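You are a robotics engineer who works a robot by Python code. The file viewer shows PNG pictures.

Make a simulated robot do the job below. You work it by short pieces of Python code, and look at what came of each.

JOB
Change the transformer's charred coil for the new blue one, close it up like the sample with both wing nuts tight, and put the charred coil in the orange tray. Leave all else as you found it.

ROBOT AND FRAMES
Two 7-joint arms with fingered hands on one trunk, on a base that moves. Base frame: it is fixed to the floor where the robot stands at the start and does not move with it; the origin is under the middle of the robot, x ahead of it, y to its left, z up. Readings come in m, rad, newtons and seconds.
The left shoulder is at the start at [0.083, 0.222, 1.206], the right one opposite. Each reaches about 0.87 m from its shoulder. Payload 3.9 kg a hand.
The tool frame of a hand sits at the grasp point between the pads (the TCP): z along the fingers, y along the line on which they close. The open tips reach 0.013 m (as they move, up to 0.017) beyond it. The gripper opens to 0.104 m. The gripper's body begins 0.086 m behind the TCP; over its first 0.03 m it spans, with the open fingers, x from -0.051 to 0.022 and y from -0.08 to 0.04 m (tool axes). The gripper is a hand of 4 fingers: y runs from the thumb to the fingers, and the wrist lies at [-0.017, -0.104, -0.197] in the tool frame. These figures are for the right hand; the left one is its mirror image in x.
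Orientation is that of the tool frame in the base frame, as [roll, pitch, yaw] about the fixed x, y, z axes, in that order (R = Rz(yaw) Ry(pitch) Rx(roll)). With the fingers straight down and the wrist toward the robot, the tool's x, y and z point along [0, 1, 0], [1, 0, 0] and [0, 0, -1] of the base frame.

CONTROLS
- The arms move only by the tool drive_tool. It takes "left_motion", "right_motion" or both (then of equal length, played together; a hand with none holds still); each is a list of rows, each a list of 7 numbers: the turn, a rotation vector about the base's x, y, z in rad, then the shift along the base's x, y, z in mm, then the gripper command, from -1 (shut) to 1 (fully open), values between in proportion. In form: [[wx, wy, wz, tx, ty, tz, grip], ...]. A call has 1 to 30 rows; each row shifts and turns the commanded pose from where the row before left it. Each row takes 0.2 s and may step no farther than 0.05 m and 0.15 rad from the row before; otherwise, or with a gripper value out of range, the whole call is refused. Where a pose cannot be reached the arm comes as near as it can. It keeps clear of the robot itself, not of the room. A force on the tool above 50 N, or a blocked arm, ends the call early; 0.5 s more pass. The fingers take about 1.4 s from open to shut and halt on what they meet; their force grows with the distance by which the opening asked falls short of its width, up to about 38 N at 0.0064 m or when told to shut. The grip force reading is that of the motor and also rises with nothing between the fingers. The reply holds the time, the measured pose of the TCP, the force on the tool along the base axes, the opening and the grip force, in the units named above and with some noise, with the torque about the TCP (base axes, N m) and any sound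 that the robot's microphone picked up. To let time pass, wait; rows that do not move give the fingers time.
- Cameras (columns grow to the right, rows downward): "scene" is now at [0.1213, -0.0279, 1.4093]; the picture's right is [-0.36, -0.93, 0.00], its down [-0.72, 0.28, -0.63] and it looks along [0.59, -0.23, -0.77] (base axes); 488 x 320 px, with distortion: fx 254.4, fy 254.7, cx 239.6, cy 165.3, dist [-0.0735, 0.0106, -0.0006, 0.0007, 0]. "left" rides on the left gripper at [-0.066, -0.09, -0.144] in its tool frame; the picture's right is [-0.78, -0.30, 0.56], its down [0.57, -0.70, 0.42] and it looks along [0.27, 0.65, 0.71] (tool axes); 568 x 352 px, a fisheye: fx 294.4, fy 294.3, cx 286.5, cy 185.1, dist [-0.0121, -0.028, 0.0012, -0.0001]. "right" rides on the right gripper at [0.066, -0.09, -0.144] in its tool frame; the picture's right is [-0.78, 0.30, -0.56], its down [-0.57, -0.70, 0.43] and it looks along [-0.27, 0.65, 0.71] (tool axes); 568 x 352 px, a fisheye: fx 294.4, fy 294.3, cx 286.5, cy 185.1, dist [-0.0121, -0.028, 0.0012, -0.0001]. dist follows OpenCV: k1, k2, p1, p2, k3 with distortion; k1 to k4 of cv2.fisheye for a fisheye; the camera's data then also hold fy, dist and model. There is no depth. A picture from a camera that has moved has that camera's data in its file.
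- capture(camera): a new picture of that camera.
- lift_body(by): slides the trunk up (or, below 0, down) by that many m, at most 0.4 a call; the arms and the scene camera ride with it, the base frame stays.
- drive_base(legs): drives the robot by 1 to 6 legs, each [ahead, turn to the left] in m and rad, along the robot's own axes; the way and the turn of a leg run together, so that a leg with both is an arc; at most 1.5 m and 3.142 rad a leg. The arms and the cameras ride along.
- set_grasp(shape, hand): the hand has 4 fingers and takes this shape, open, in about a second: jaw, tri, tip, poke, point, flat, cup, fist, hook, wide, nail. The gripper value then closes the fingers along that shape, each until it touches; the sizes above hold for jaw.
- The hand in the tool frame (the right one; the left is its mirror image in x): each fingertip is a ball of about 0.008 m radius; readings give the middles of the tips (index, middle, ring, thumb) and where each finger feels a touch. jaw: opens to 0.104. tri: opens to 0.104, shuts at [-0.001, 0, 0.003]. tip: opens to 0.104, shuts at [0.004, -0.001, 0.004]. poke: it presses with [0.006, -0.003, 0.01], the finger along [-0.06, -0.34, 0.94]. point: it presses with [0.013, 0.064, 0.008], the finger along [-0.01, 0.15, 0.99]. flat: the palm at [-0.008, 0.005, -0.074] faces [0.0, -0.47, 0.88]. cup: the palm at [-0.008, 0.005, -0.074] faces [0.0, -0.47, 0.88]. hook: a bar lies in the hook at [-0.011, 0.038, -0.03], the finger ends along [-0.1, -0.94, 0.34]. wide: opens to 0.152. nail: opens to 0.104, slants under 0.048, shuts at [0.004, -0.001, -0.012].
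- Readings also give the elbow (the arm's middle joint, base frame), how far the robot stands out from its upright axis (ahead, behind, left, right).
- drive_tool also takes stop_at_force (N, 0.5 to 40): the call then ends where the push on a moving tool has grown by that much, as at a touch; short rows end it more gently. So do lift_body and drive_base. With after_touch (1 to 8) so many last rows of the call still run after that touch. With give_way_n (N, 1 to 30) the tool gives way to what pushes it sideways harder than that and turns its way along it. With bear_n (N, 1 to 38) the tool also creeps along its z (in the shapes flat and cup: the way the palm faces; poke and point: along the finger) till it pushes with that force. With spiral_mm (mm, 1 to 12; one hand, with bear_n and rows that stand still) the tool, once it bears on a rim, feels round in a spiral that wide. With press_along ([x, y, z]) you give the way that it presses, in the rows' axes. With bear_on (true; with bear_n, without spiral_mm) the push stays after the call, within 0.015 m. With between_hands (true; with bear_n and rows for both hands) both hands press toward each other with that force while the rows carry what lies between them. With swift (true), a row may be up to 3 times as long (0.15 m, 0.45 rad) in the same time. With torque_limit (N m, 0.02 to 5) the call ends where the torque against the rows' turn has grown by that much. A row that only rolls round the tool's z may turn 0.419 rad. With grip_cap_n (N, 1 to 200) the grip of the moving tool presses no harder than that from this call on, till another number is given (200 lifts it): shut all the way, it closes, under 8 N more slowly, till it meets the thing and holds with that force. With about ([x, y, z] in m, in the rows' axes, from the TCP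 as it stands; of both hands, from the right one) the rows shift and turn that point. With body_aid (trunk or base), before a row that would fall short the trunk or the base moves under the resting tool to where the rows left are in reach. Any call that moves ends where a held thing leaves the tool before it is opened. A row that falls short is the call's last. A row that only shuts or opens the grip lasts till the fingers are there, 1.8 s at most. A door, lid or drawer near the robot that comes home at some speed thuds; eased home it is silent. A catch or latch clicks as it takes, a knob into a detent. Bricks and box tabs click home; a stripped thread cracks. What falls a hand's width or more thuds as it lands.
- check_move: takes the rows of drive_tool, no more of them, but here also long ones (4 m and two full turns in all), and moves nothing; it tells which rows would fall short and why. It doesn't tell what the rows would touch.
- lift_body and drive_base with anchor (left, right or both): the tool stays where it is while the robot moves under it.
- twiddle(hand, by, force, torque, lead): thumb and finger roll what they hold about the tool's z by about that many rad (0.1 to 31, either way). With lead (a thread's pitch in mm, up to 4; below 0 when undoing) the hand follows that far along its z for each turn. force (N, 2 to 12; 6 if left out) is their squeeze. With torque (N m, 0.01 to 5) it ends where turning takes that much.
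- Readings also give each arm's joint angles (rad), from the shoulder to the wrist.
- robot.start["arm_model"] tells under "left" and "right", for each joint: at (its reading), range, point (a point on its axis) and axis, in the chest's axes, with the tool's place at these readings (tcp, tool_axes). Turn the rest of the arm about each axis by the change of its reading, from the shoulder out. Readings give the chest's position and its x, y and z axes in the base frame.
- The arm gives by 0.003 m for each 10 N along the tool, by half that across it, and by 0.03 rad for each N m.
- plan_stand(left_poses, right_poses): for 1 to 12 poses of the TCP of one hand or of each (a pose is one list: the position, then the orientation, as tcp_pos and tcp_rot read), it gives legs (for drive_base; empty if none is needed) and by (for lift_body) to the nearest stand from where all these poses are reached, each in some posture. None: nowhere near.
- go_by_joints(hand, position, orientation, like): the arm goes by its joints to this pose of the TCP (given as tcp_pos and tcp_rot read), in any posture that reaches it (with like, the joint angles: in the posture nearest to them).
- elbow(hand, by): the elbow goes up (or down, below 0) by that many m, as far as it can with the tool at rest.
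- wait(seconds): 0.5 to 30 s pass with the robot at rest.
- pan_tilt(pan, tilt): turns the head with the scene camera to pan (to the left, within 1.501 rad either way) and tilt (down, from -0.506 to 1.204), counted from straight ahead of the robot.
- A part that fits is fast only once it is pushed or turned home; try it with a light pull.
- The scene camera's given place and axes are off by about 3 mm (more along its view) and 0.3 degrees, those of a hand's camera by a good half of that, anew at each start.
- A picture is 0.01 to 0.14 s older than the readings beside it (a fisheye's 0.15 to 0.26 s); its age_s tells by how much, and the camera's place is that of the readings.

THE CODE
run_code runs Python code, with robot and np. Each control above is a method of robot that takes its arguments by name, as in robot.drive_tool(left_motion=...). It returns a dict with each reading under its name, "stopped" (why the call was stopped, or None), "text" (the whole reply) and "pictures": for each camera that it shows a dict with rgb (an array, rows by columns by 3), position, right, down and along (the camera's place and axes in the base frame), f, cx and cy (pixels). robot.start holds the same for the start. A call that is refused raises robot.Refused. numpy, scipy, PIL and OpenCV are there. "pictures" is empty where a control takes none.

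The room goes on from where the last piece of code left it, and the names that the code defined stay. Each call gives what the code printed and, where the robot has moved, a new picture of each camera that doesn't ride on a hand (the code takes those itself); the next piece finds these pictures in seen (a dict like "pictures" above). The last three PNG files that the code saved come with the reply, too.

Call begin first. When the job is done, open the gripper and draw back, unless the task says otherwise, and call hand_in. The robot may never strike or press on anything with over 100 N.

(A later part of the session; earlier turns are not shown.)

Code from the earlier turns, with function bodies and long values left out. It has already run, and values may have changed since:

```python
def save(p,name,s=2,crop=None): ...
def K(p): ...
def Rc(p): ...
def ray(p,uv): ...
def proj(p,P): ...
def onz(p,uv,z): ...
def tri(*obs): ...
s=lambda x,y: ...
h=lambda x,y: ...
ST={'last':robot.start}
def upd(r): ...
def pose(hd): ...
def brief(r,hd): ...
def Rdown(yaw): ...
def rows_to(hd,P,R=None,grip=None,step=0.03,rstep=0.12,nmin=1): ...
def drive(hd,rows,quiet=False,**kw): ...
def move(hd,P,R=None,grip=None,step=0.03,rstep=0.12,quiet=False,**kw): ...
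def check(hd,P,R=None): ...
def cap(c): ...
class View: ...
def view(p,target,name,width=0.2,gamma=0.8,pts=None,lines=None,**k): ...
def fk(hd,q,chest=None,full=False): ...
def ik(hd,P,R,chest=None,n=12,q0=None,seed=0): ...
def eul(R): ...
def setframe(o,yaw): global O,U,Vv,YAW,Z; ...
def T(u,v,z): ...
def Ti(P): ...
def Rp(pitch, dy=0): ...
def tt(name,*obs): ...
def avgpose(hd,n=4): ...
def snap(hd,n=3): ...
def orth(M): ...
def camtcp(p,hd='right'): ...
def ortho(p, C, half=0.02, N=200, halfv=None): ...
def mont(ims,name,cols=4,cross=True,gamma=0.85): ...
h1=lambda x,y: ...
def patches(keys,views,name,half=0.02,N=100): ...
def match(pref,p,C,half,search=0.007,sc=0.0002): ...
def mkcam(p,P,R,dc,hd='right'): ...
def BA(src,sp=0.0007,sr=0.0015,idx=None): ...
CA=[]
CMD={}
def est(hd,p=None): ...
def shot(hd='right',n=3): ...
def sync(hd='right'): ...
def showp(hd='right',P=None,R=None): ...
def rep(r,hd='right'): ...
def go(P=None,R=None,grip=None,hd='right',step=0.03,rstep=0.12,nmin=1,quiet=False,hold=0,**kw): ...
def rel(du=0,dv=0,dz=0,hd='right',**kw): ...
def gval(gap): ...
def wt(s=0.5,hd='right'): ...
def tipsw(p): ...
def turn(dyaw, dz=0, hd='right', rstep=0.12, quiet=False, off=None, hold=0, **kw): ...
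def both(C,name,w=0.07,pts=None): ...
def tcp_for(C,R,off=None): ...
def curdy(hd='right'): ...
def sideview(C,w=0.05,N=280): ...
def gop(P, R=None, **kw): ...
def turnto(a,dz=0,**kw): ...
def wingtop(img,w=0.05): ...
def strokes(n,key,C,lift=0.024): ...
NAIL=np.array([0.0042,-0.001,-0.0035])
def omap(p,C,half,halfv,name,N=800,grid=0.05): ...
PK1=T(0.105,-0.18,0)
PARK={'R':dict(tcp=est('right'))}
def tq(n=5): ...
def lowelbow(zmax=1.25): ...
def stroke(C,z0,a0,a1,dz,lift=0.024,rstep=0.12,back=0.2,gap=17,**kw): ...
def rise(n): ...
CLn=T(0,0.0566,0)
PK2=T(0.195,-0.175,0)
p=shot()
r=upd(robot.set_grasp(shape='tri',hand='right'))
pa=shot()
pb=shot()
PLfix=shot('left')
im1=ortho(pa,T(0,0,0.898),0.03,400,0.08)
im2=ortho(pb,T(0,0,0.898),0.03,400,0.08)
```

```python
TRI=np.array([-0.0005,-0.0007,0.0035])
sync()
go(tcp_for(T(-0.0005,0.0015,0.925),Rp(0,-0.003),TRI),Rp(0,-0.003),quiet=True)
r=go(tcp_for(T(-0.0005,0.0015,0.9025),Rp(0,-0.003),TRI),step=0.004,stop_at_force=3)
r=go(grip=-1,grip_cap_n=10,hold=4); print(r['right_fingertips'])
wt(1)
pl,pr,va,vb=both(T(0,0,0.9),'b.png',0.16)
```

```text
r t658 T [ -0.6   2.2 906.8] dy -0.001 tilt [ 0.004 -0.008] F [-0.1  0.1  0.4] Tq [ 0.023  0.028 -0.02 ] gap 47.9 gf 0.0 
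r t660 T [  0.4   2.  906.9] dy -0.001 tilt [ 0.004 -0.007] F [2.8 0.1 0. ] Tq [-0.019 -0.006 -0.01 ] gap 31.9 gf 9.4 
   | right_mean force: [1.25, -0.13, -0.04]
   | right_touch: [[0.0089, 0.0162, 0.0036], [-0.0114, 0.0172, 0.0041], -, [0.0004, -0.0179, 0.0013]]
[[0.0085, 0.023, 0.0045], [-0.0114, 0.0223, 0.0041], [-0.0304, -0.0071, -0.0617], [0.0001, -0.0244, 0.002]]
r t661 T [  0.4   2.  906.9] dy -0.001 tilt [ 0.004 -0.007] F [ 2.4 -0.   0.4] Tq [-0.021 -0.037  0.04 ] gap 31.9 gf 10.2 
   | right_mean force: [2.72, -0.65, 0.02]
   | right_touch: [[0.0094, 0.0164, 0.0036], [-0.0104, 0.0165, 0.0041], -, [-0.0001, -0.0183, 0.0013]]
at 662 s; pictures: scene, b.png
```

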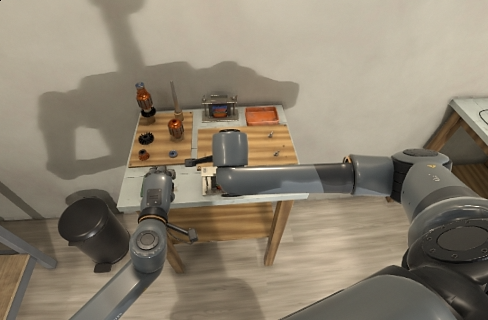

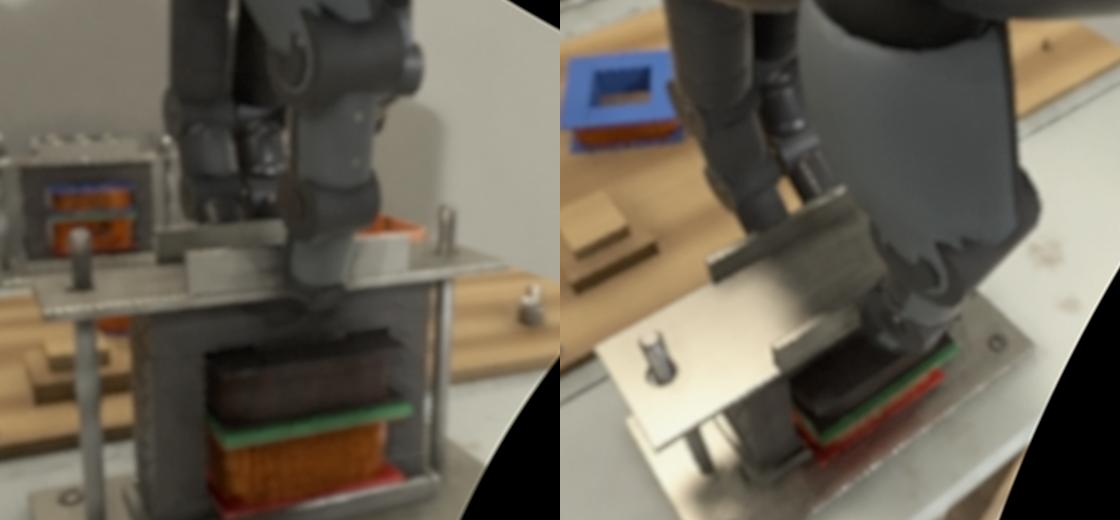

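```python
rel(du=1.5,quiet=True); wt(1)
r=rel(dz=3,step=0.001,stop_at_force=5); wt(1)
PLATE=dict(tcp=est('right'))
if not r['stopped']: r=rel(dz=20,step=0.002,stop_at_force=4)
wt(1)
pl,pr,va,vb=both(T(0,0,0.905),'b.png',0.16); PLATE['pic']=pr; PLATE['picl']=pl
view(pl,T(0,0,0.895),'v.png',0.16)
```

```text
r t663 T [  1.7   1.5 906.3] dy -0.001 tilt [ 0.003 -0.006] F [-0.2 -0.1 -0.7] Tq [0.019 0.006 0.   ] gap 31.9 gf 10.1 
   | right_mean force: [-0.05, 0.16, 0.05]
   | right_touch: [[0.0091, 0.0172, 0.0041], [-0.0106, 0.0175, 0.0037], -, [0.0009, -0.0184, 0.0021]]
r t664 T [  1.4   2.  909.7] dy -0.001 tilt [ 0.003 -0.007] F [-0.8 -0.8 -1. ] Tq [ 0.016  0.015 -0.01 ] gap 31.9 gf 10.2 
   | right_touch: [[0.0094, 0.0164, 0.0042], [-0.0106, 0.0171, 0.004], -, [-0.0002, -0.0181, 0.0023]]
r t665 T [  1.5   1.9 909.7] dy -0.001 tilt [ 0.003 -0.007] F [ 0.   0.2 -0.5] Tq [-0.022  0.004  0.05 ] gap 31.9 gf 10.4 
   | right_mean force: [0.01, 0.03, -0.78]
   | right_touch: [[0.0087, 0.018, 0.004], [-0.0109, 0.0165, 0.0038], -, [-0.0001, -0.0184, 0.0028]]
r t668 T [  1.5   1.1 929.7] dy -0.002 tilt [ 0.003 -0.007] F [0.2 1.1 0. ] Tq [-0.008  0.029 -0.02 ] gap 31.9 gf 10.4 
   | right_touch: [[0.0089, 0.018, 0.0037], [-0.0101, 0.0174, 0.0037], -, [0.0001, -0.0179, 0.0015]]
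r t668 T [  1.5   1.5 929.7] dy -0.001 tilt [ 0.003 -0.006] F [-0.6  0.1 -0.8] Tq [ 0.023  0.028 -0.02 ] gap 31.9 gf 10.5 
   | right_mean force: [-0.22, 0.02, -0.79]
   | right_touch: [[0.009, 0.0173, 0.0034], [-0.0112, 0.0173, 0.0045], -, [0.0001, -0.0178, 0.0024]]
at 670 s; pictures: scene, b.png, v.png
```

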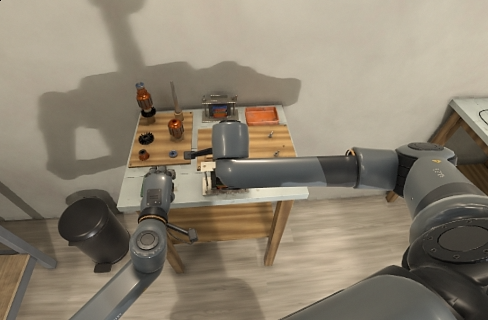

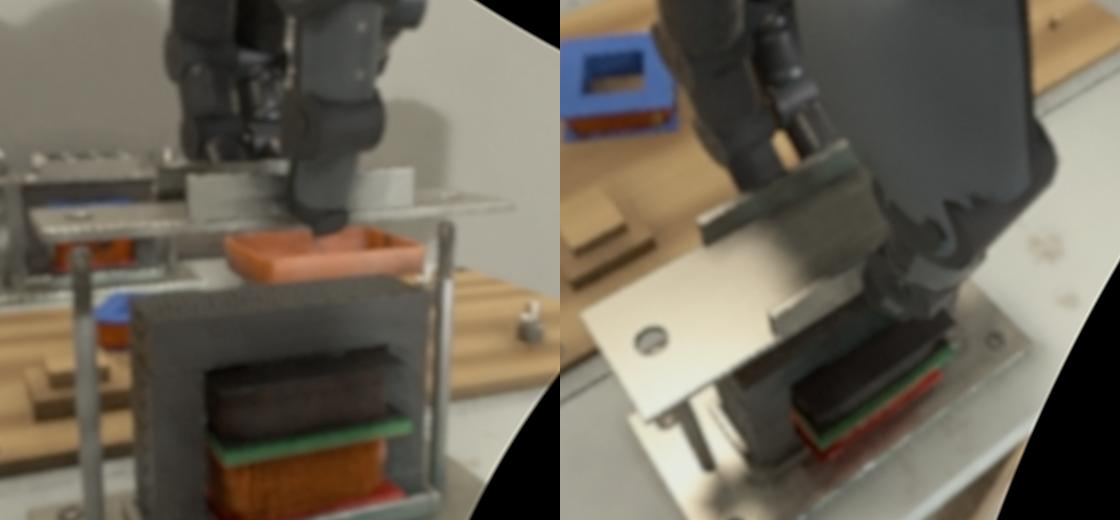

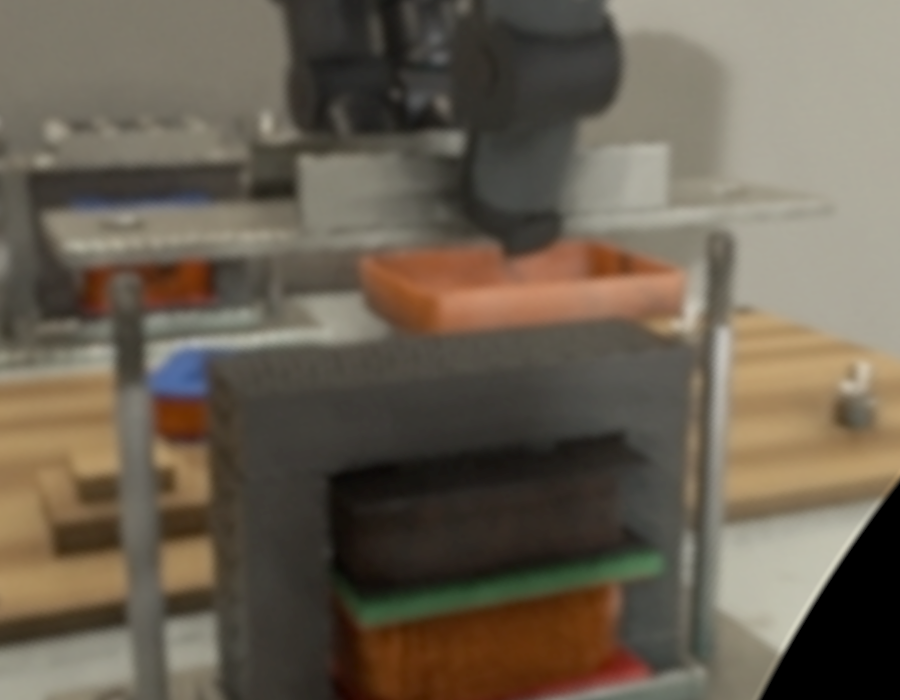

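```python
rel(dz=15,step=0.008,quiet=True)
go(T(0.005,-0.163,0.945),step=0.02,quiet=True)
go(T(0.005,-0.163,0.845),step=0.012,quiet=True)
r=rel(dz=-20,step=0.001,stop_at_force=3)
wt()
PLATE['park']=est('right')
p=shot(); view(p,T(0.005,-0.14,0.825),'v.png',0.16)
```

```text
r t678 T [   5.2 -163.2  832.9] dy -0.001 tilt [ 0.002 -0.007] F [ 0.6 -0.7  1.4] Tq [0.004 0.022 0.   ] gap 31.6 gf 9.7 STOP: stopped in row 16 (right hand): the force on the tool changed by as much as was asked; the commanded pose now lies on the row's line, as far along as the tool got
   | right_touch: [[0.0092, 0.0161, 0.0035], [-0.0112, 0.0155, 0.0043], -, [0.0007, -0.02, 0.0032]]
   | stopped in row 16 (right hand): the force on the tool changed by as much as was asked; the commanded pose now lies on the row's line, as far along as the tool got
r t679 T [   5.2 -163.1  832.9] dy -0.001 tilt [ 0.002 -0.007] F [-0.4 -0.9  0.8] Tq [0.011 0.034 0.   ] gap 31.6 gf 9.3 
   | right_mean force: [0.02, -0.4, 0.75]
   | right_touch: [[0.008, 0.0162, 0.0037], [-0.0109, 0.0147, 0.0042], -, [0.0015, -0.0195, 0.004]]
at 679 s; pictures: scene, v.png
```

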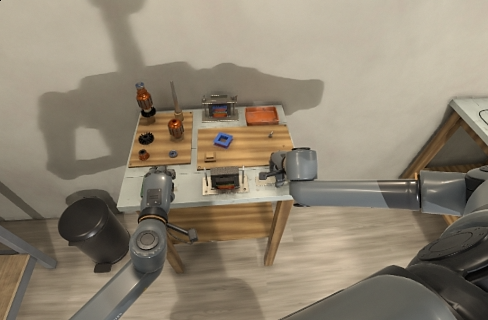

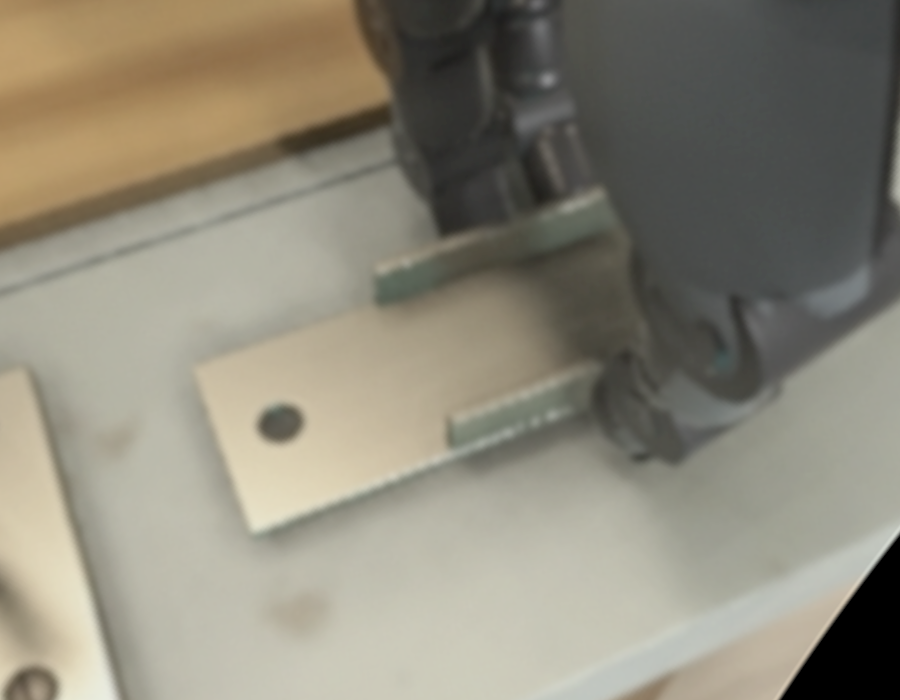

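```python
go(grip=gval(46),hold=2)
gop(CMD['right'][0]+Z*0.03,step=0.008,quiet=True)
PLATE['pic_park']=shot()
go(T(0.0,-0.15,0.95),step=0.025,quiet=True)
go(T(0.0,-0.10,0.95),Rp(0,-0.3),quiet=True); pa=shot()
go(T(0.06,-0.075,0.95),Rp(0,0.0),quiet=True); pb=shot()
go(T(0.0,0.0,0.94),Rp(0,0.0)); pc=shot()
YK=[pa,pb,pc]
mont([ortho(p,T(0,0,0.8955),0.03,300,0.08) for p in YK],'m.png',1)
mont([ortho(PLATE['pic_park'],T(0.005,-0.163,0.8225),0.03,300,0.08)],'m2.png',1)
pl=shot('left'); Vy=view(pl,T(0,0,0.875),'v.png',0.13,gamma=0.6)
```

```text
r t681 T [   5.3 -162.5  832.8] dy -0.000 tilt [ 0.003 -0.006] F [ 0.3 -0.7  0.7] Tq [ 0.028 -0.023  0.03 ] gap 46.4 gf 0.1 
   | right_mean force: [0.02, -0.39, 0.33]
   | right_touch: [-, -, -, [0.0041, -0.0357, 0.0122]]
r t690 T [  0.2   1.1 940.3] dy -0.003 tilt [0.001 0.004] F [-0.9 -0.6 -1. ] Tq [-0.001 -0.032  0.02 ] gap 46.4 gf 0.0
at 691 s; pictures: scene, m.png, m2.png, v.png
```

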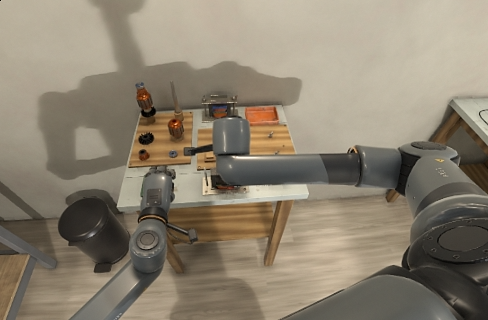

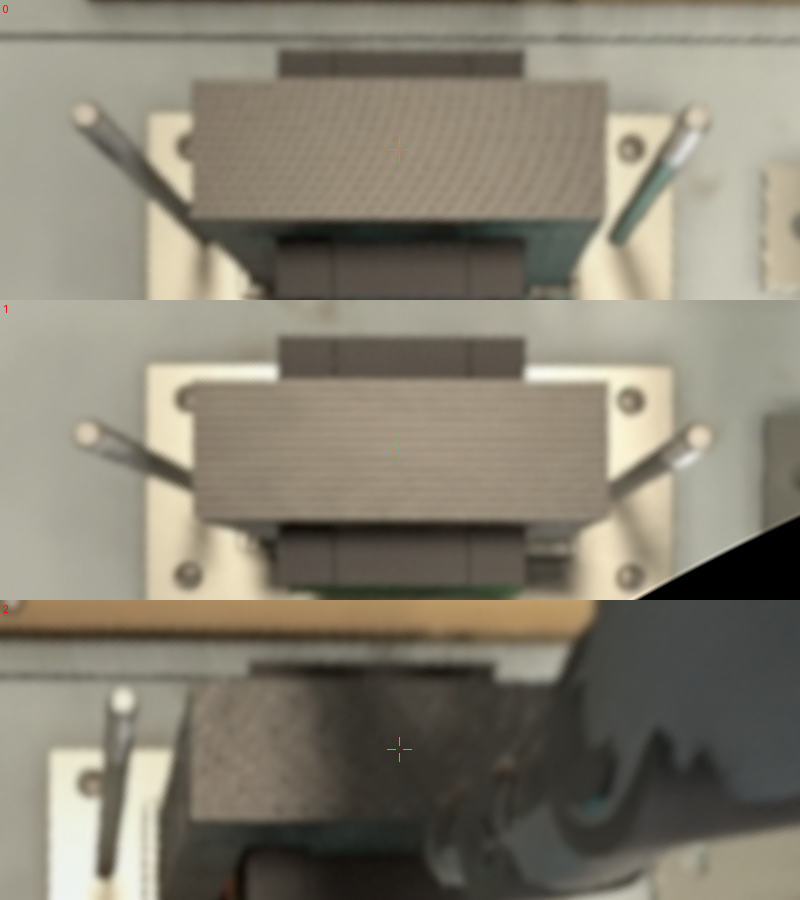

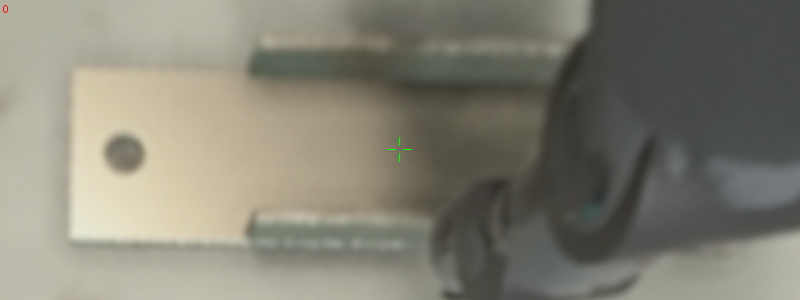

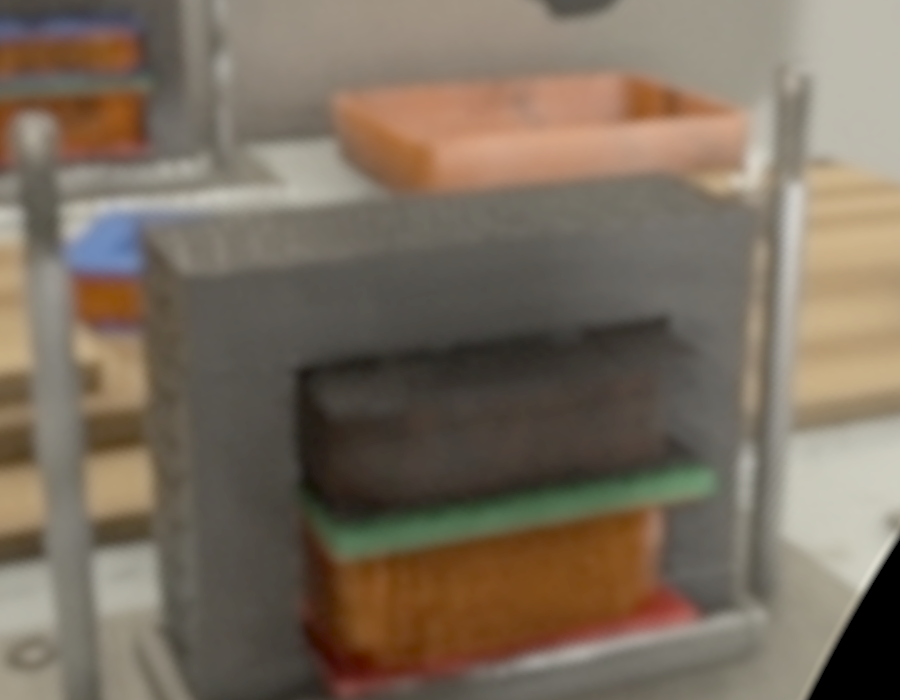

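```python
TRI=np.array([-0.0005,-0.0013,0.0035])
go(grip=gval(40),hold=1,quiet=True); sync()
go(tcp_for(T(0,0,0.905),Rp(0,0),TRI),Rp(0,0),step=0.008,quiet=True)
r=rel(dz=-20,step=0.001,stop_at_force=2.5)
rel(dz=1.2,quiet=True)
r=go(grip=-1,grip_cap_n=15,hold=4); print(r['right_fingertips'])
wt(1)
pl,pr,va,vb=both(T(0,0,0.885),'b.png',0.13)
```

```text
r t697 T [  3.    0.6 891.6] dy -0.003 tilt [0.001 0.004] F [-0.9 -0.2  1. ] Tq [-0.027 -0.05   0.   ] gap 40.8 gf 0.1 STOP: stopped in row 20 (right hand): the force on the tool changed by as much as was asked; the commanded pose now lies on the row's line, as far along as the tool got
   | right_touch: [-, [-0.0124, 0.0244, 0.0128], -, -]
   | stopped in row 20 (right hand): the force on the tool changed by as much as was asked; the commanded pose now lies on the row's line, as far along as the tool got
r t700 T [  2.    2.1 892.3] dy -0.002 tilt [-0.     0.004] F [0.5 0.4 0. ] Tq [-0.026 -0.018  0.02 ] gap 27.5 gf 15.7 
   | right_mean force: [0.45, -0.17, 0.25]
   | right_touch: [[0.0085, 0.0171, 0.0037], [-0.0111, 0.017, 0.0033], -, [-0.0003, -0.0109, 0.002]]
[[0.0089, 0.0219, 0.0035], [-0.0111, 0.0216, 0.0025], [-0.0309, -0.0067, -0.0621], [-0.0003, -0.0167, 0.002]]
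r t701 T [  2.    2.1 892.3] dy -0.002 tilt [-0.     0.004] F [ 0.3  0.4 -0.5] Tq [ 0.011 -0.038  0.01 ] gap 27.5 gf 14.9 
   | right_mean force: [0.68, -0.09, 0.02]
   | right_touch: [[0.008, 0.0176, 0.0043], [-0.0104, 0.0167, 0.0038], -, [0.0005, -0.0107, 0.002]]
at 702 s; pictures: scene, b.png
```

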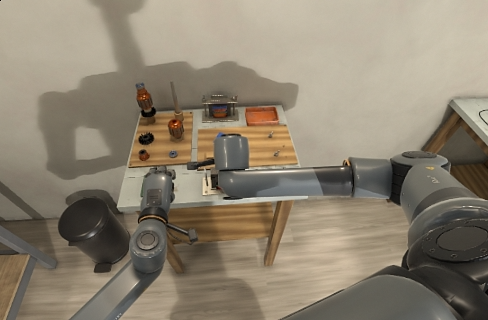

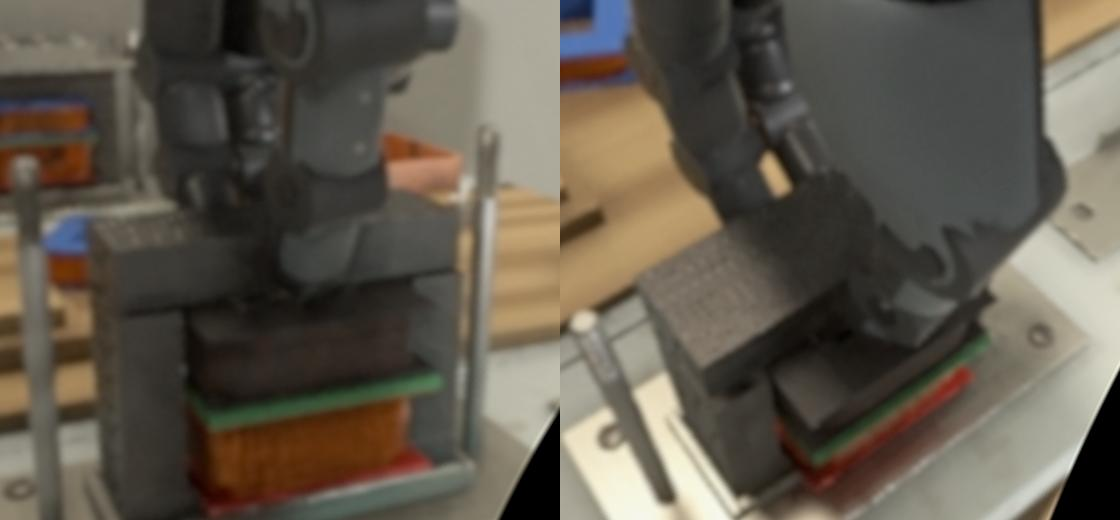

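```python
r=rel(dz=4,step=0.001,stop_at_force=8); wt(1)
if not r['stopped']: r=rel(dz=30,step=0.004,stop_at_force=6)
wt(1)
pl,pr,va,vb=both(T(0,0,0.895),'b.png',0.13); YOKE=dict(pic=pr,picl=pl)
```

```text
r t703 T [  2.   -0.3 895.3] dy -0.002 tilt [-0.001  0.003] F [-0.2  0.4 -2.7] Tq [-0.004 -0.022 -0.03 ] gap 27.2 gf 15.0 
   | right_touch: [[0.0095, 0.0165, 0.0037], [-0.0108, 0.0168, 0.0022], -, [-0.0004, -0.0101, 0.0019]]
r t704 T [  2.   -0.1 895.3] dy -0.002 tilt [-0.     0.003] F [ 0.7  0.9 -2.4] Tq [-0.007 -0.012 -0.02 ] gap 27.2 gf 15.3 
   | right_mean force: [0.12, 0.13, -2.47]
   | right_touch: [[0.0096, 0.017, 0.0039], [-0.0106, 0.0171, 0.0037], -, [-0.0004, -0.0112, 0.002]]
r t706 T [  1.2   1.8 925.9] dy -0.002 tilt [-0.001  0.003] F [ 0.3 -0.1 -2.4] Tq [-0.018  0.026 -0.03 ] gap 26.5 gf 15.0 
   | right_touch: [[0.0089, 0.0168, 0.0043], [-0.0109, 0.0151, 0.0031], -, [0.0017, -0.011, 0.0024]]
r t707 T [  1.2   1.6 925.8] dy -0.002 tilt [-0.001  0.003] F [-1.2 -0.  -2.3] Tq [0.01  0.003 0.03 ] gap 26.7 gf 15.5 
   | right_mean force: [-0.19, 0.27, -2.39]
   | right_touch: [[0.0086, 0.0166, 0.0036], [-0.0112, 0.0174, 0.0034], -, [0.0, -0.0104, 0.0021]]
at 708 s; pictures: scene, b.png
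```

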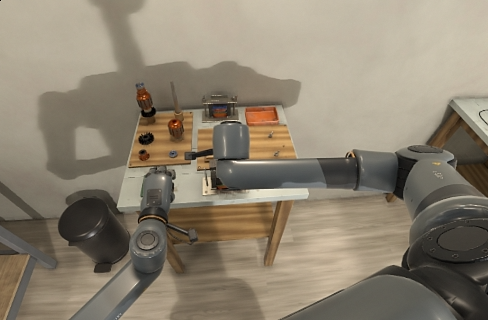

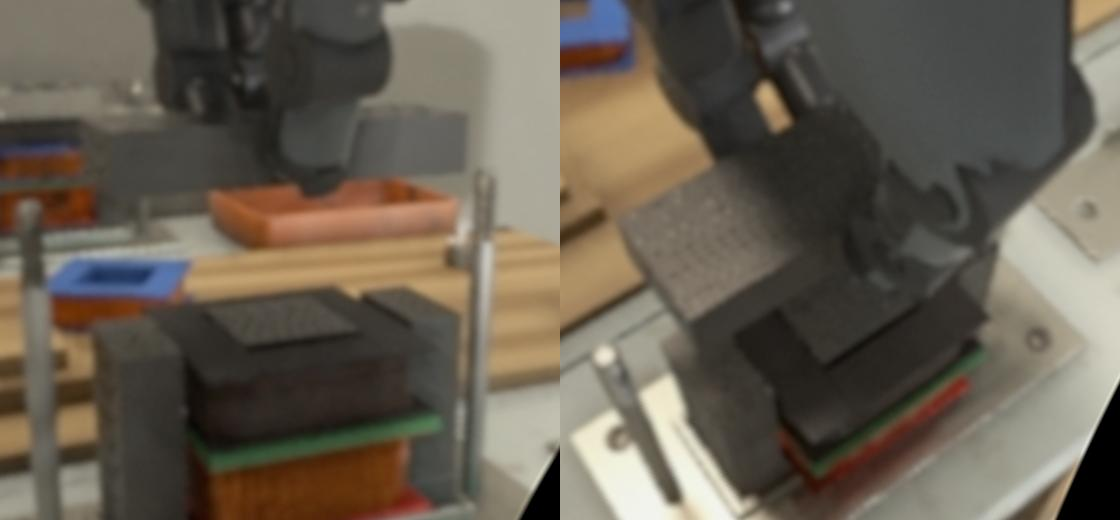

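```python
rel(dz=15,step=0.008,quiet=True)
go(T(0.10,-0.085,0.94),step=0.015,quiet=True)
go(T(0.10,-0.085,0.852),step=0.012,quiet=True)
r=rel(dz=-20,step=0.001,stop_at_force=4)
wt()
YOKE['park']=est('right')
assert Ti(CMD['right'][0])[2]<0.843
go(grip=gval(42),hold=2)
gop(CMD['right'][0]+Z*0.03,step=0.008,quiet=True)
YOKE['pic_park']=shot()
go(T(0.08,-0.08,0.95),step=0.025,quiet=True)
go(T(0.085,-0.07,0.94),Rp(0,0.0),quiet=True); pa=shot()
go(T(0.0,-0.10,0.95),Rp(0,-0.3),quiet=True); pb=shot()
mont([ortho(p,T(0,0,0.880),0.035,480,0.07) for p in (pa,pb)],'m.png',1,gamma=0.6)
mont([ortho(pa,T(0.182,-0.002,0.843),0.045,500),ortho(CA[9],T(0.182,-0.002,0.843),0.045,500)],'m2.png',2)
```

```text
r t717 T [ 98.7 -85.  841. ] dy -0.002 tilt [-0.001 -0.004] F [ 0.6  0.9 -0.7] Tq [ 0.008 -0.029  0.   ] gap 26.8 gf 14.9 STOP: stopped in row 16 (right hand): the force on the tool changed by as much as was asked; the commanded pose now lies on the row's line, as far along as the tool got
   | right_touch: [[0.0096, 0.0169, 0.0045], [-0.0108, 0.0162, 0.0033], -, [-0.0001, -0.0118, 0.0024]]
   | stopped in row 16 (right hand): the force on the tool changed by as much as was asked; the commanded pose now lies on the row's line, as far along as the tool got
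r t718 T [ 98.8 -85.  841. ] dy -0.002 tilt [-0.002 -0.004] F [-0.2  0.5 -2. ] Tq [ 0.028 -0.023 -0.02 ] gap 26.8 gf 15.1 
   | right_mean force: [-0.15, -0.28, -1.22]
   | right_touch: [[0.0085, 0.0176, 0.0049], [-0.0104, 0.0159, 0.0033], -, [0.0002, -0.0119, 0.0024]]
r t720 T [ 97.8 -84.7 841.2] dy -0.002 tilt [ 0.001 -0.004] F [ 0.4 -0.3  0.5] Tq [-0.029 -0.008  0.   ] gap 44.7 gf 0.1 
   | right_mean force: [-0.31, 0.13, 0.52]
   | right_touch: [[0.0143, 0.0329, 0.0133], -, -, -]
at 726 s; pictures: scene, m.png, m2.png
```

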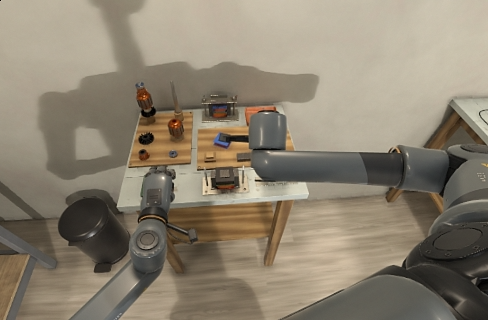

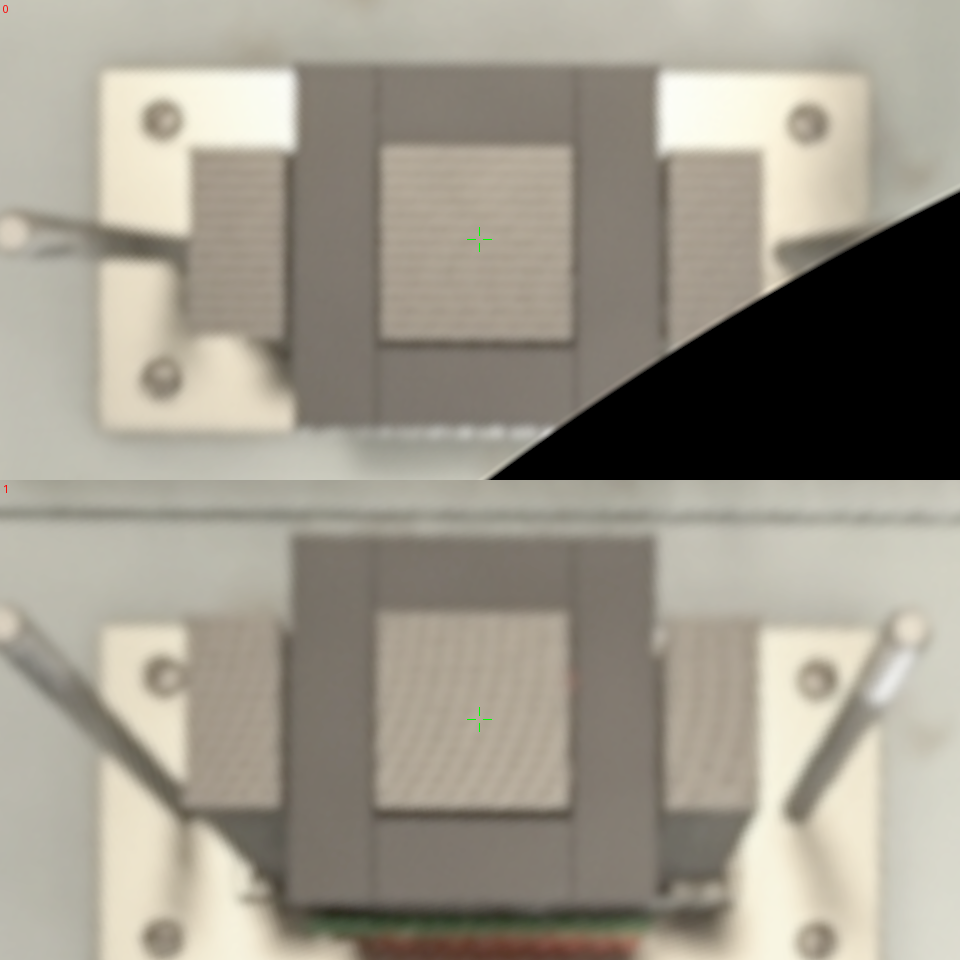

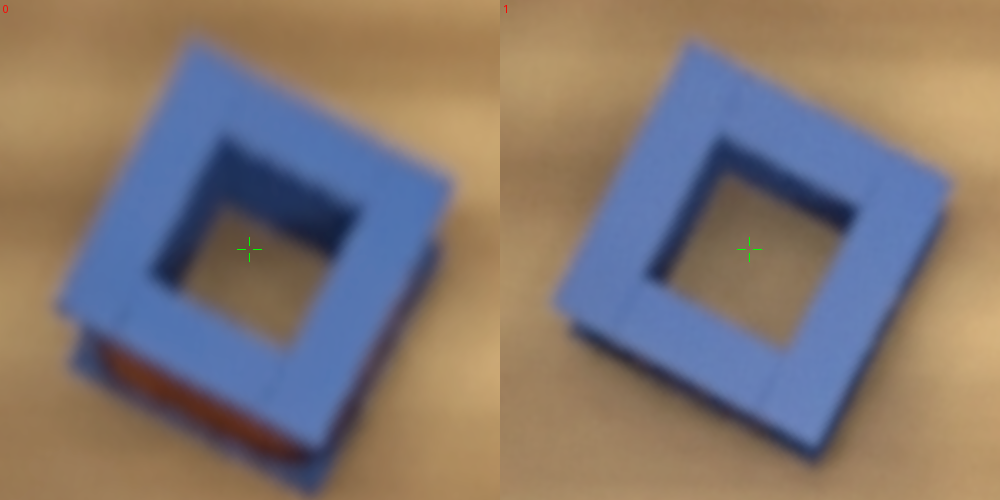

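```python
go(grip=gval(66),hold=1,quiet=True); print(ST['last']['right_fingertips'])
go(T(0,0,0.945),Rp(0,0),quiet=True); sync()
go(T(0,0.0005,0.90),Rp(0,0),step=0.01,quiet=True)
r=go(T(0,0.0005,0.8775),Rp(0,0),step=0.004,stop_at_force=3)
r=go(grip=-1,grip_cap_n=8,hold=4); print(r['right_fingertips'])
wt(1)
pl,pr,va,vb=both(T(0,0,0.875),'b.png',0.13)
```

```text
[[0.0096, 0.0404, 0.0037], [-0.0108, 0.0398, 0.0046], [-0.0295, -0.0065, -0.0539], [0.0008, -0.042, 0.003]]
r t731 T [ -0.   -0.2 877. ] dy -0.001 tilt [ 0.001 -0.   ] F [0.5 0.  0.2] Tq [ 0.015 -0.016 -0.01 ] gap 63.5 gf 0.1 
r t733 T [  0.1  -0.2 877.1] dy -0.001 tilt [ 0.    -0.001] F [-0.1 -0.7  0.5] Tq [-0.023  0.045  0.01 ] gap 49.9 gf 8.2 
   | right_mean force: [0.49, -0.11, 0.05]
   | right_touch: [[0.0099, 0.0279, 0.0038], [-0.0109, 0.0281, 0.0039], -, [0.0, -0.0257, 0.0032]]
[[0.0098, 0.0328, 0.0041], [-0.0111, 0.033, 0.0044], [-0.0296, -0.0057, -0.0612], [-0.0004, -0.0335, 0.0029]]
r t734 T [ -0.    0.1 877.1] dy -0.001 tilt [ 0. -0.] F [0.3 0.4 0. ] Tq [-0.021  0.036  0.   ] gap 49.9 gf 7.9 
   | right_mean force: [0.68, 0.22, 0.08]
   | right_touch: [[0.0102, 0.0274, 0.0043], [-0.0115, 0.0275, 0.0048], -, [-0.0005, -0.0256, 0.0034]]
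at 735 s; pictures: scene, b.png
```

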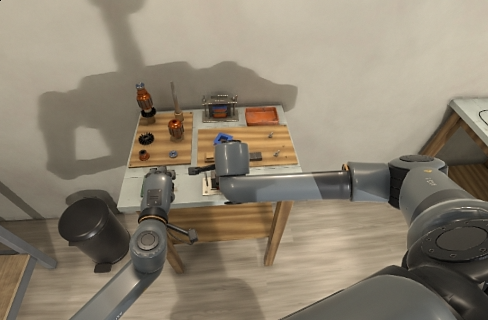

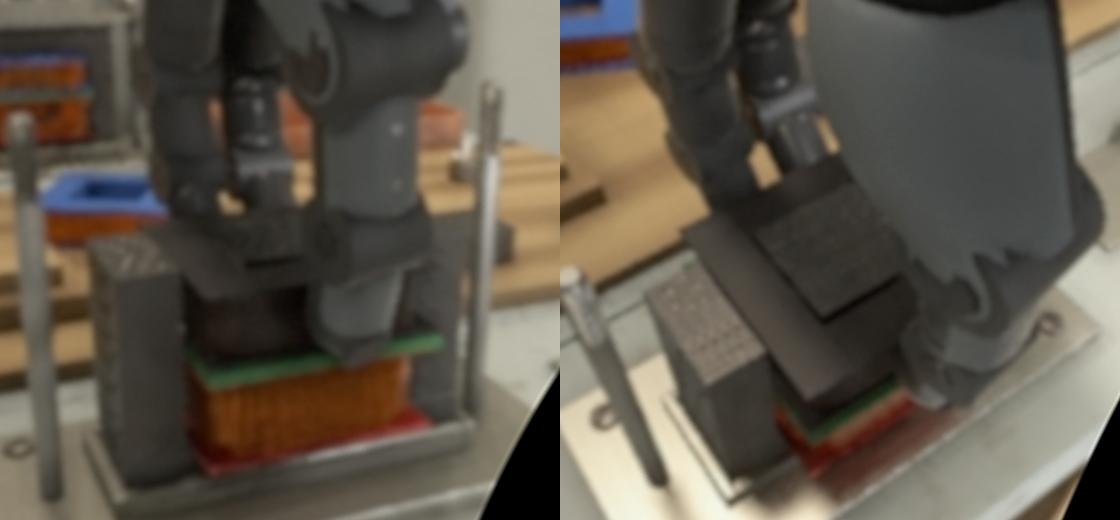

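```python
OLD=dict(tcp=est('right'),pic=pr)
rel(du=0.3,quiet=True)
r=rel(dz=5,step=0.001,stop_at_force=6); wt(1)
if not r['stopped']: r=rel(dz=20,step=0.002,stop_at_force=5)
wt(1)
pl,pr,va,vb=both(T(0,0,0.88),'b.png',0.13); OLD['pic2']=pr; OLD['picl']=pl
```

```text
r t737 T [  0.9  -0.3 881.7] dy -0.002 tilt [ 0.001 -0.001] F [-0.  -0.3 -1.9] Tq [0.038 0.011 0.   ] gap 49.5 gf 8.0 
   | right_touch: [[0.0099, 0.0272, 0.004], [-0.0106, 0.0286, 0.004], -, [-0.0019, -0.0268, 0.0026]]
r t738 T [  1.   -0.4 881.6] dy -0.002 tilt [ 0.001 -0.001] F [ 0.4  0.6 -0.6] Tq [ 0.014  0.025 -0.02 ] gap 49.5 gf 8.1 
   | right_mean force: [0.14, -0.12, -1.32]
   | right_touch: [[0.0098, 0.0269, 0.0036], [-0.011, 0.027, 0.0039], -, [0.0001, -0.0269, 0.0033]]
r t740 T [  1.    0.3 902.4] dy -0.002 tilt [ 0.001 -0.001] F [-0.4 -0.1 -0.7] Tq [-0.006  0.019 -0.04 ] gap 49.1 gf 8.0 
   | right_touch: [[0.0099, 0.0269, 0.0046], [-0.0114, 0.0269, 0.0038], -, [0.0007, -0.027, 0.0033]]
r t741 T [  0.9   0.3 902.2] dy -0.002 tilt [ 0.001 -0.001] F [ 0.5  1.  -2.1] Tq [0.011 0.034 0.02 ] gap 49.1 gf 8.1 
   | right_mean force: [-0.22, 0.16, -1.37]
   | right_touch: [[0.0098, 0.0276, 0.0038], [-0.0108, 0.0273, 0.0039], -, [-0.0003, -0.0268, 0.0021]]
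at 742 s; pictures: scene, b.png
```

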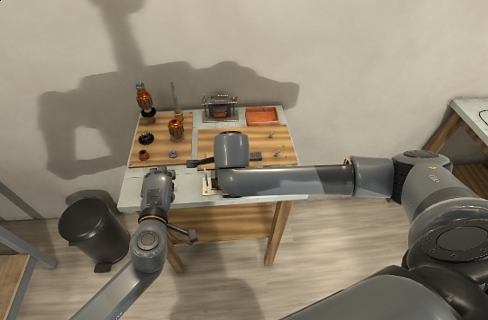

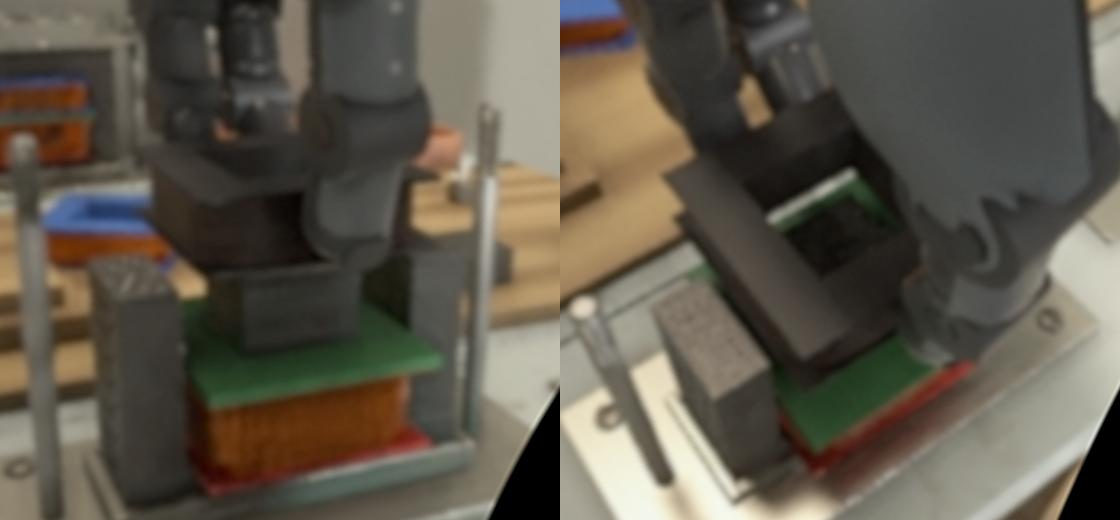

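```python
rel(dz=45,step=0.01,quiet=True)
go(T(0.17,-0.19,0.95),step=0.02,quiet=True); pa=shot()
go(T(0.24,-0.23,0.94),Rp(0,0.0),step=0.02); pb=shot()
omap(pa,T(0.32,-0.155,0.845),0.1,0.12,'m.png',N=600,grid=0.025)
omap(pb,T(0.32,-0.155,0.845),0.1,0.12,'m2.png',N=600,grid=0.025)
save(pb,'r.png')
for dy in (0,0.8,1.57):
    print(dy,ik('right',T(0.315,-0.155,0.84),Rp(0,dy),q0=np.array(ST['last']['right_joint angles']),n=1), ik('right',T(0.315,-0.155,0.84),Rp(0,dy),chest=(np.array([0,0,1.15]),np.eye(3)),q0=np.array(ST['last']['right_joint angles']),n=1))
```

```text
r t749 T [ 240.  -230.3  938.4] dy 0.000 tilt [-0.003  0.001] F [ 0.7  0.  -0.7] Tq [0.036 0.021 0.   ] gap 49.2 gf 8.2 
   | right_touch: [[0.0097, 0.0272, 0.004], [-0.0116, 0.0264, 0.0044], -, [0.0, -0.0263, 0.0027]]
0 [] []
0.8 [] []
1.57 [] []
at 749 s; pictures: scene, m.png, m2.png, r.png
```

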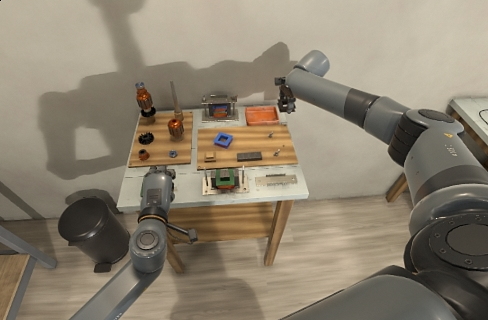

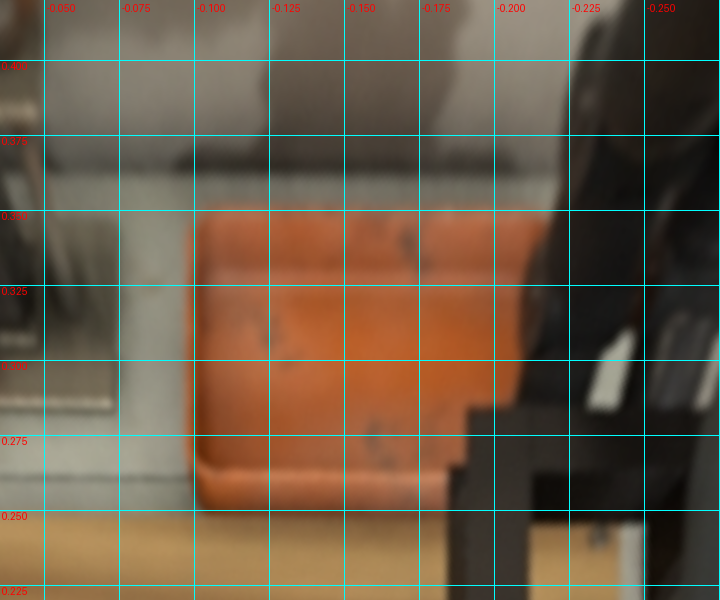

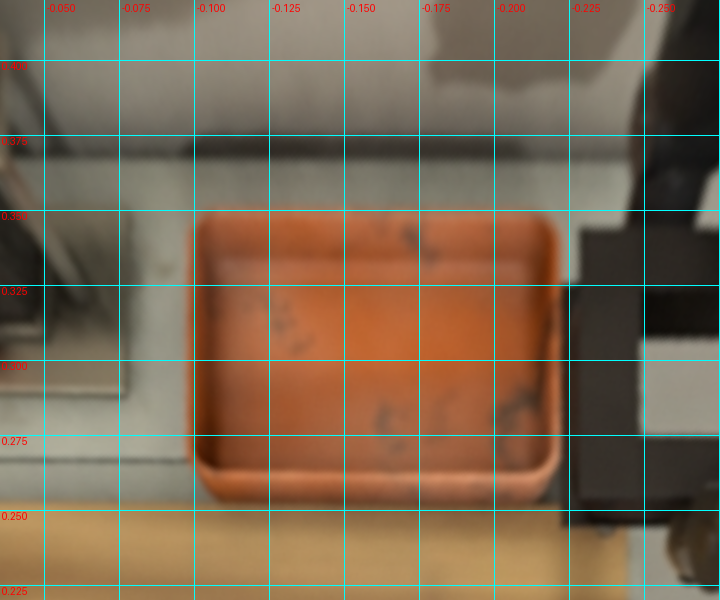

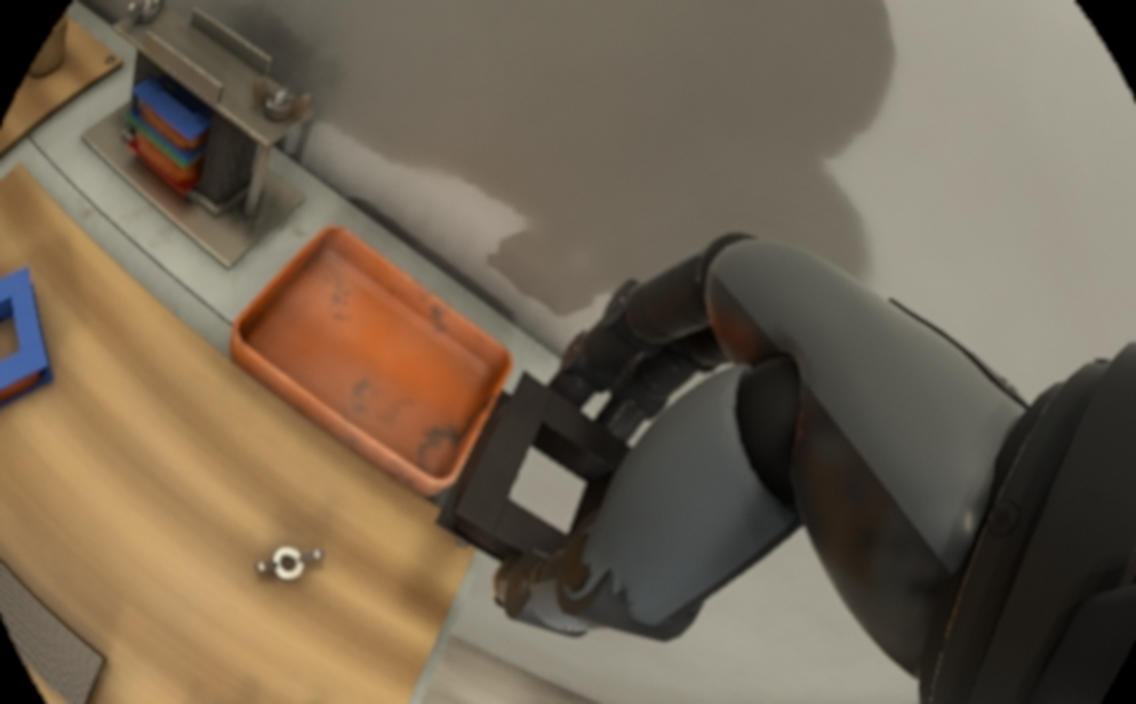

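```python
go(T(0.21,-0.098,0.93),Rp(0,0),step=0.02,quiet=True)
go(T(0.21,-0.098,0.853),step=0.01)
r=rel(dz=-20,step=0.001,stop_at_force=3)
wt()
OLD['park']=est('right')
assert Ti(CMD['right'][0])[2]<0.845
go(grip=gval(64),hold=2)
gop(CMD['right'][0]+Z*0.05,step=0.008,quiet=True)
p=shot(); save(p,'r.png')
```

```text
r t753 T [210.6 -97.2 853.5] dy -0.000 tilt [-0.002  0.002] F [-0.4  0.1 -0.8] Tq [-0.022  0.004 -0.01 ] gap 49.2 gf 8.1 
   | right_touch: [[0.0097, 0.0268, 0.0041], [-0.0104, 0.0276, 0.0035], -, [0.0002, -0.0272, 0.0027]]
r t756 T [210.9 -98.5 842.1] dy -0.000 tilt [-0.002  0.002] F [ 0.9 -0.   0.6] Tq [-0.025  0.014  0.01 ] gap 49.2 gf 7.2 STOP: stopped in row 14 (right hand): the force on the tool changed by as much as was asked; the commanded pose now lies on the row's line, as far along as the tool got
   | right_touch: [[0.0104, 0.027, 0.0041], [-0.0112, 0.0266, 0.0046], -, [-0.0001, -0.0272, 0.0025]]
   | stopped in row 14 (right hand): the force on the tool changed by as much as was asked; the commanded pose now lies on the row's line, as far along as the tool got
r t757 T [210.9 -98.5 842. ] dy -0.000 tilt [-0.002  0.002] F [ 0.5 -0.1 -0.4] Tq [0.019 0.006 0.02 ] gap 49.2 gf 7.8 
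   | right_mean force: [0.71, -0.04, 0.37]
   | right_touch: [[0.0094, 0.0278, 0.0047], [-0.0113, 0.0267, 0.0037], -, [-0.0005, -0.027, 0.003]]
r t758 T [210.  -98.7 842. ] dy -0.000 tilt [-0.002  0.001] F [-0.7 -0.3 -0.5] Tq [-0.036 -0.021  0.   ] gap 65.5 gf 0.1 
   | right_mean force: [-0.08, 0.02, 0.12]
at 761 s; pictures: scene, r.png
```

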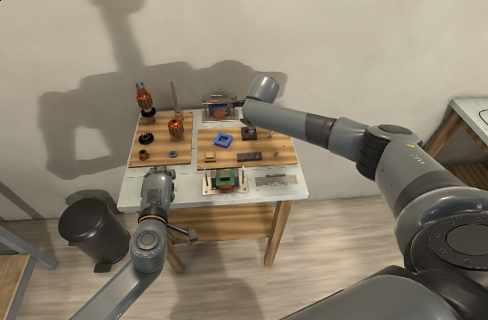

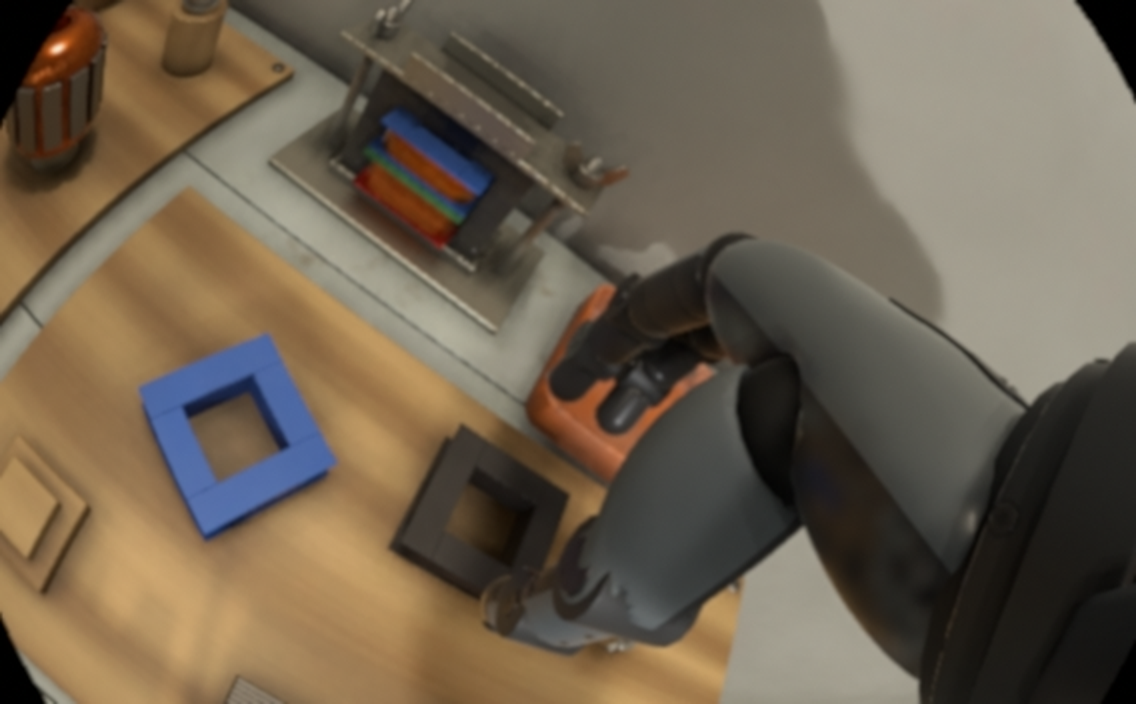

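```python
pA=p
CB=T(0.183,-0.003,0); AB=-0.491
go(T(0.2,-0.06,0.92),Rp(0,-0.25),step=0.02,quiet=True)
go(CB+Z*0.885,Rp(0,AB),step=0.015,grip=gval(68))
p=shot()
def square(C,a,hs,z):
    e1=np.cos(a)*U+np.sin(a)*Vv; e2=np.cross(Z,e1); c=[C+Z*z+hs*(i*e1+j*e2) for i,j in ((1,1),(1,-1),(-1,-1),(-1,1))]
    return [(c[i],c[(i+1)%4]) for i in range(4)]
L=square(CB,AB,0.0265,0.8435)+square(CB,AB,0.0145,0.8435)
view(p,CB+Z*0.84,'v.png',0.1,lines=L); view(pA,CB+Z*0.84,'v2.png',0.1,lines=L); print(ST['last']['right_joint angles'])
```

```text
r t763 T [182.   -3.7 884.8] dy -0.487 tilt [0.003 0.   ] F [-0.4 -0.3 -0.2] Tq [ 0.016  0.015 -0.01 ] gap 68.6 gf 0.1 
[0.958, 0.471, -1.079, 0.965, 0.447, -1.257, 1.592]
at 764 s; pictures: scene, v.png, v2.png
```

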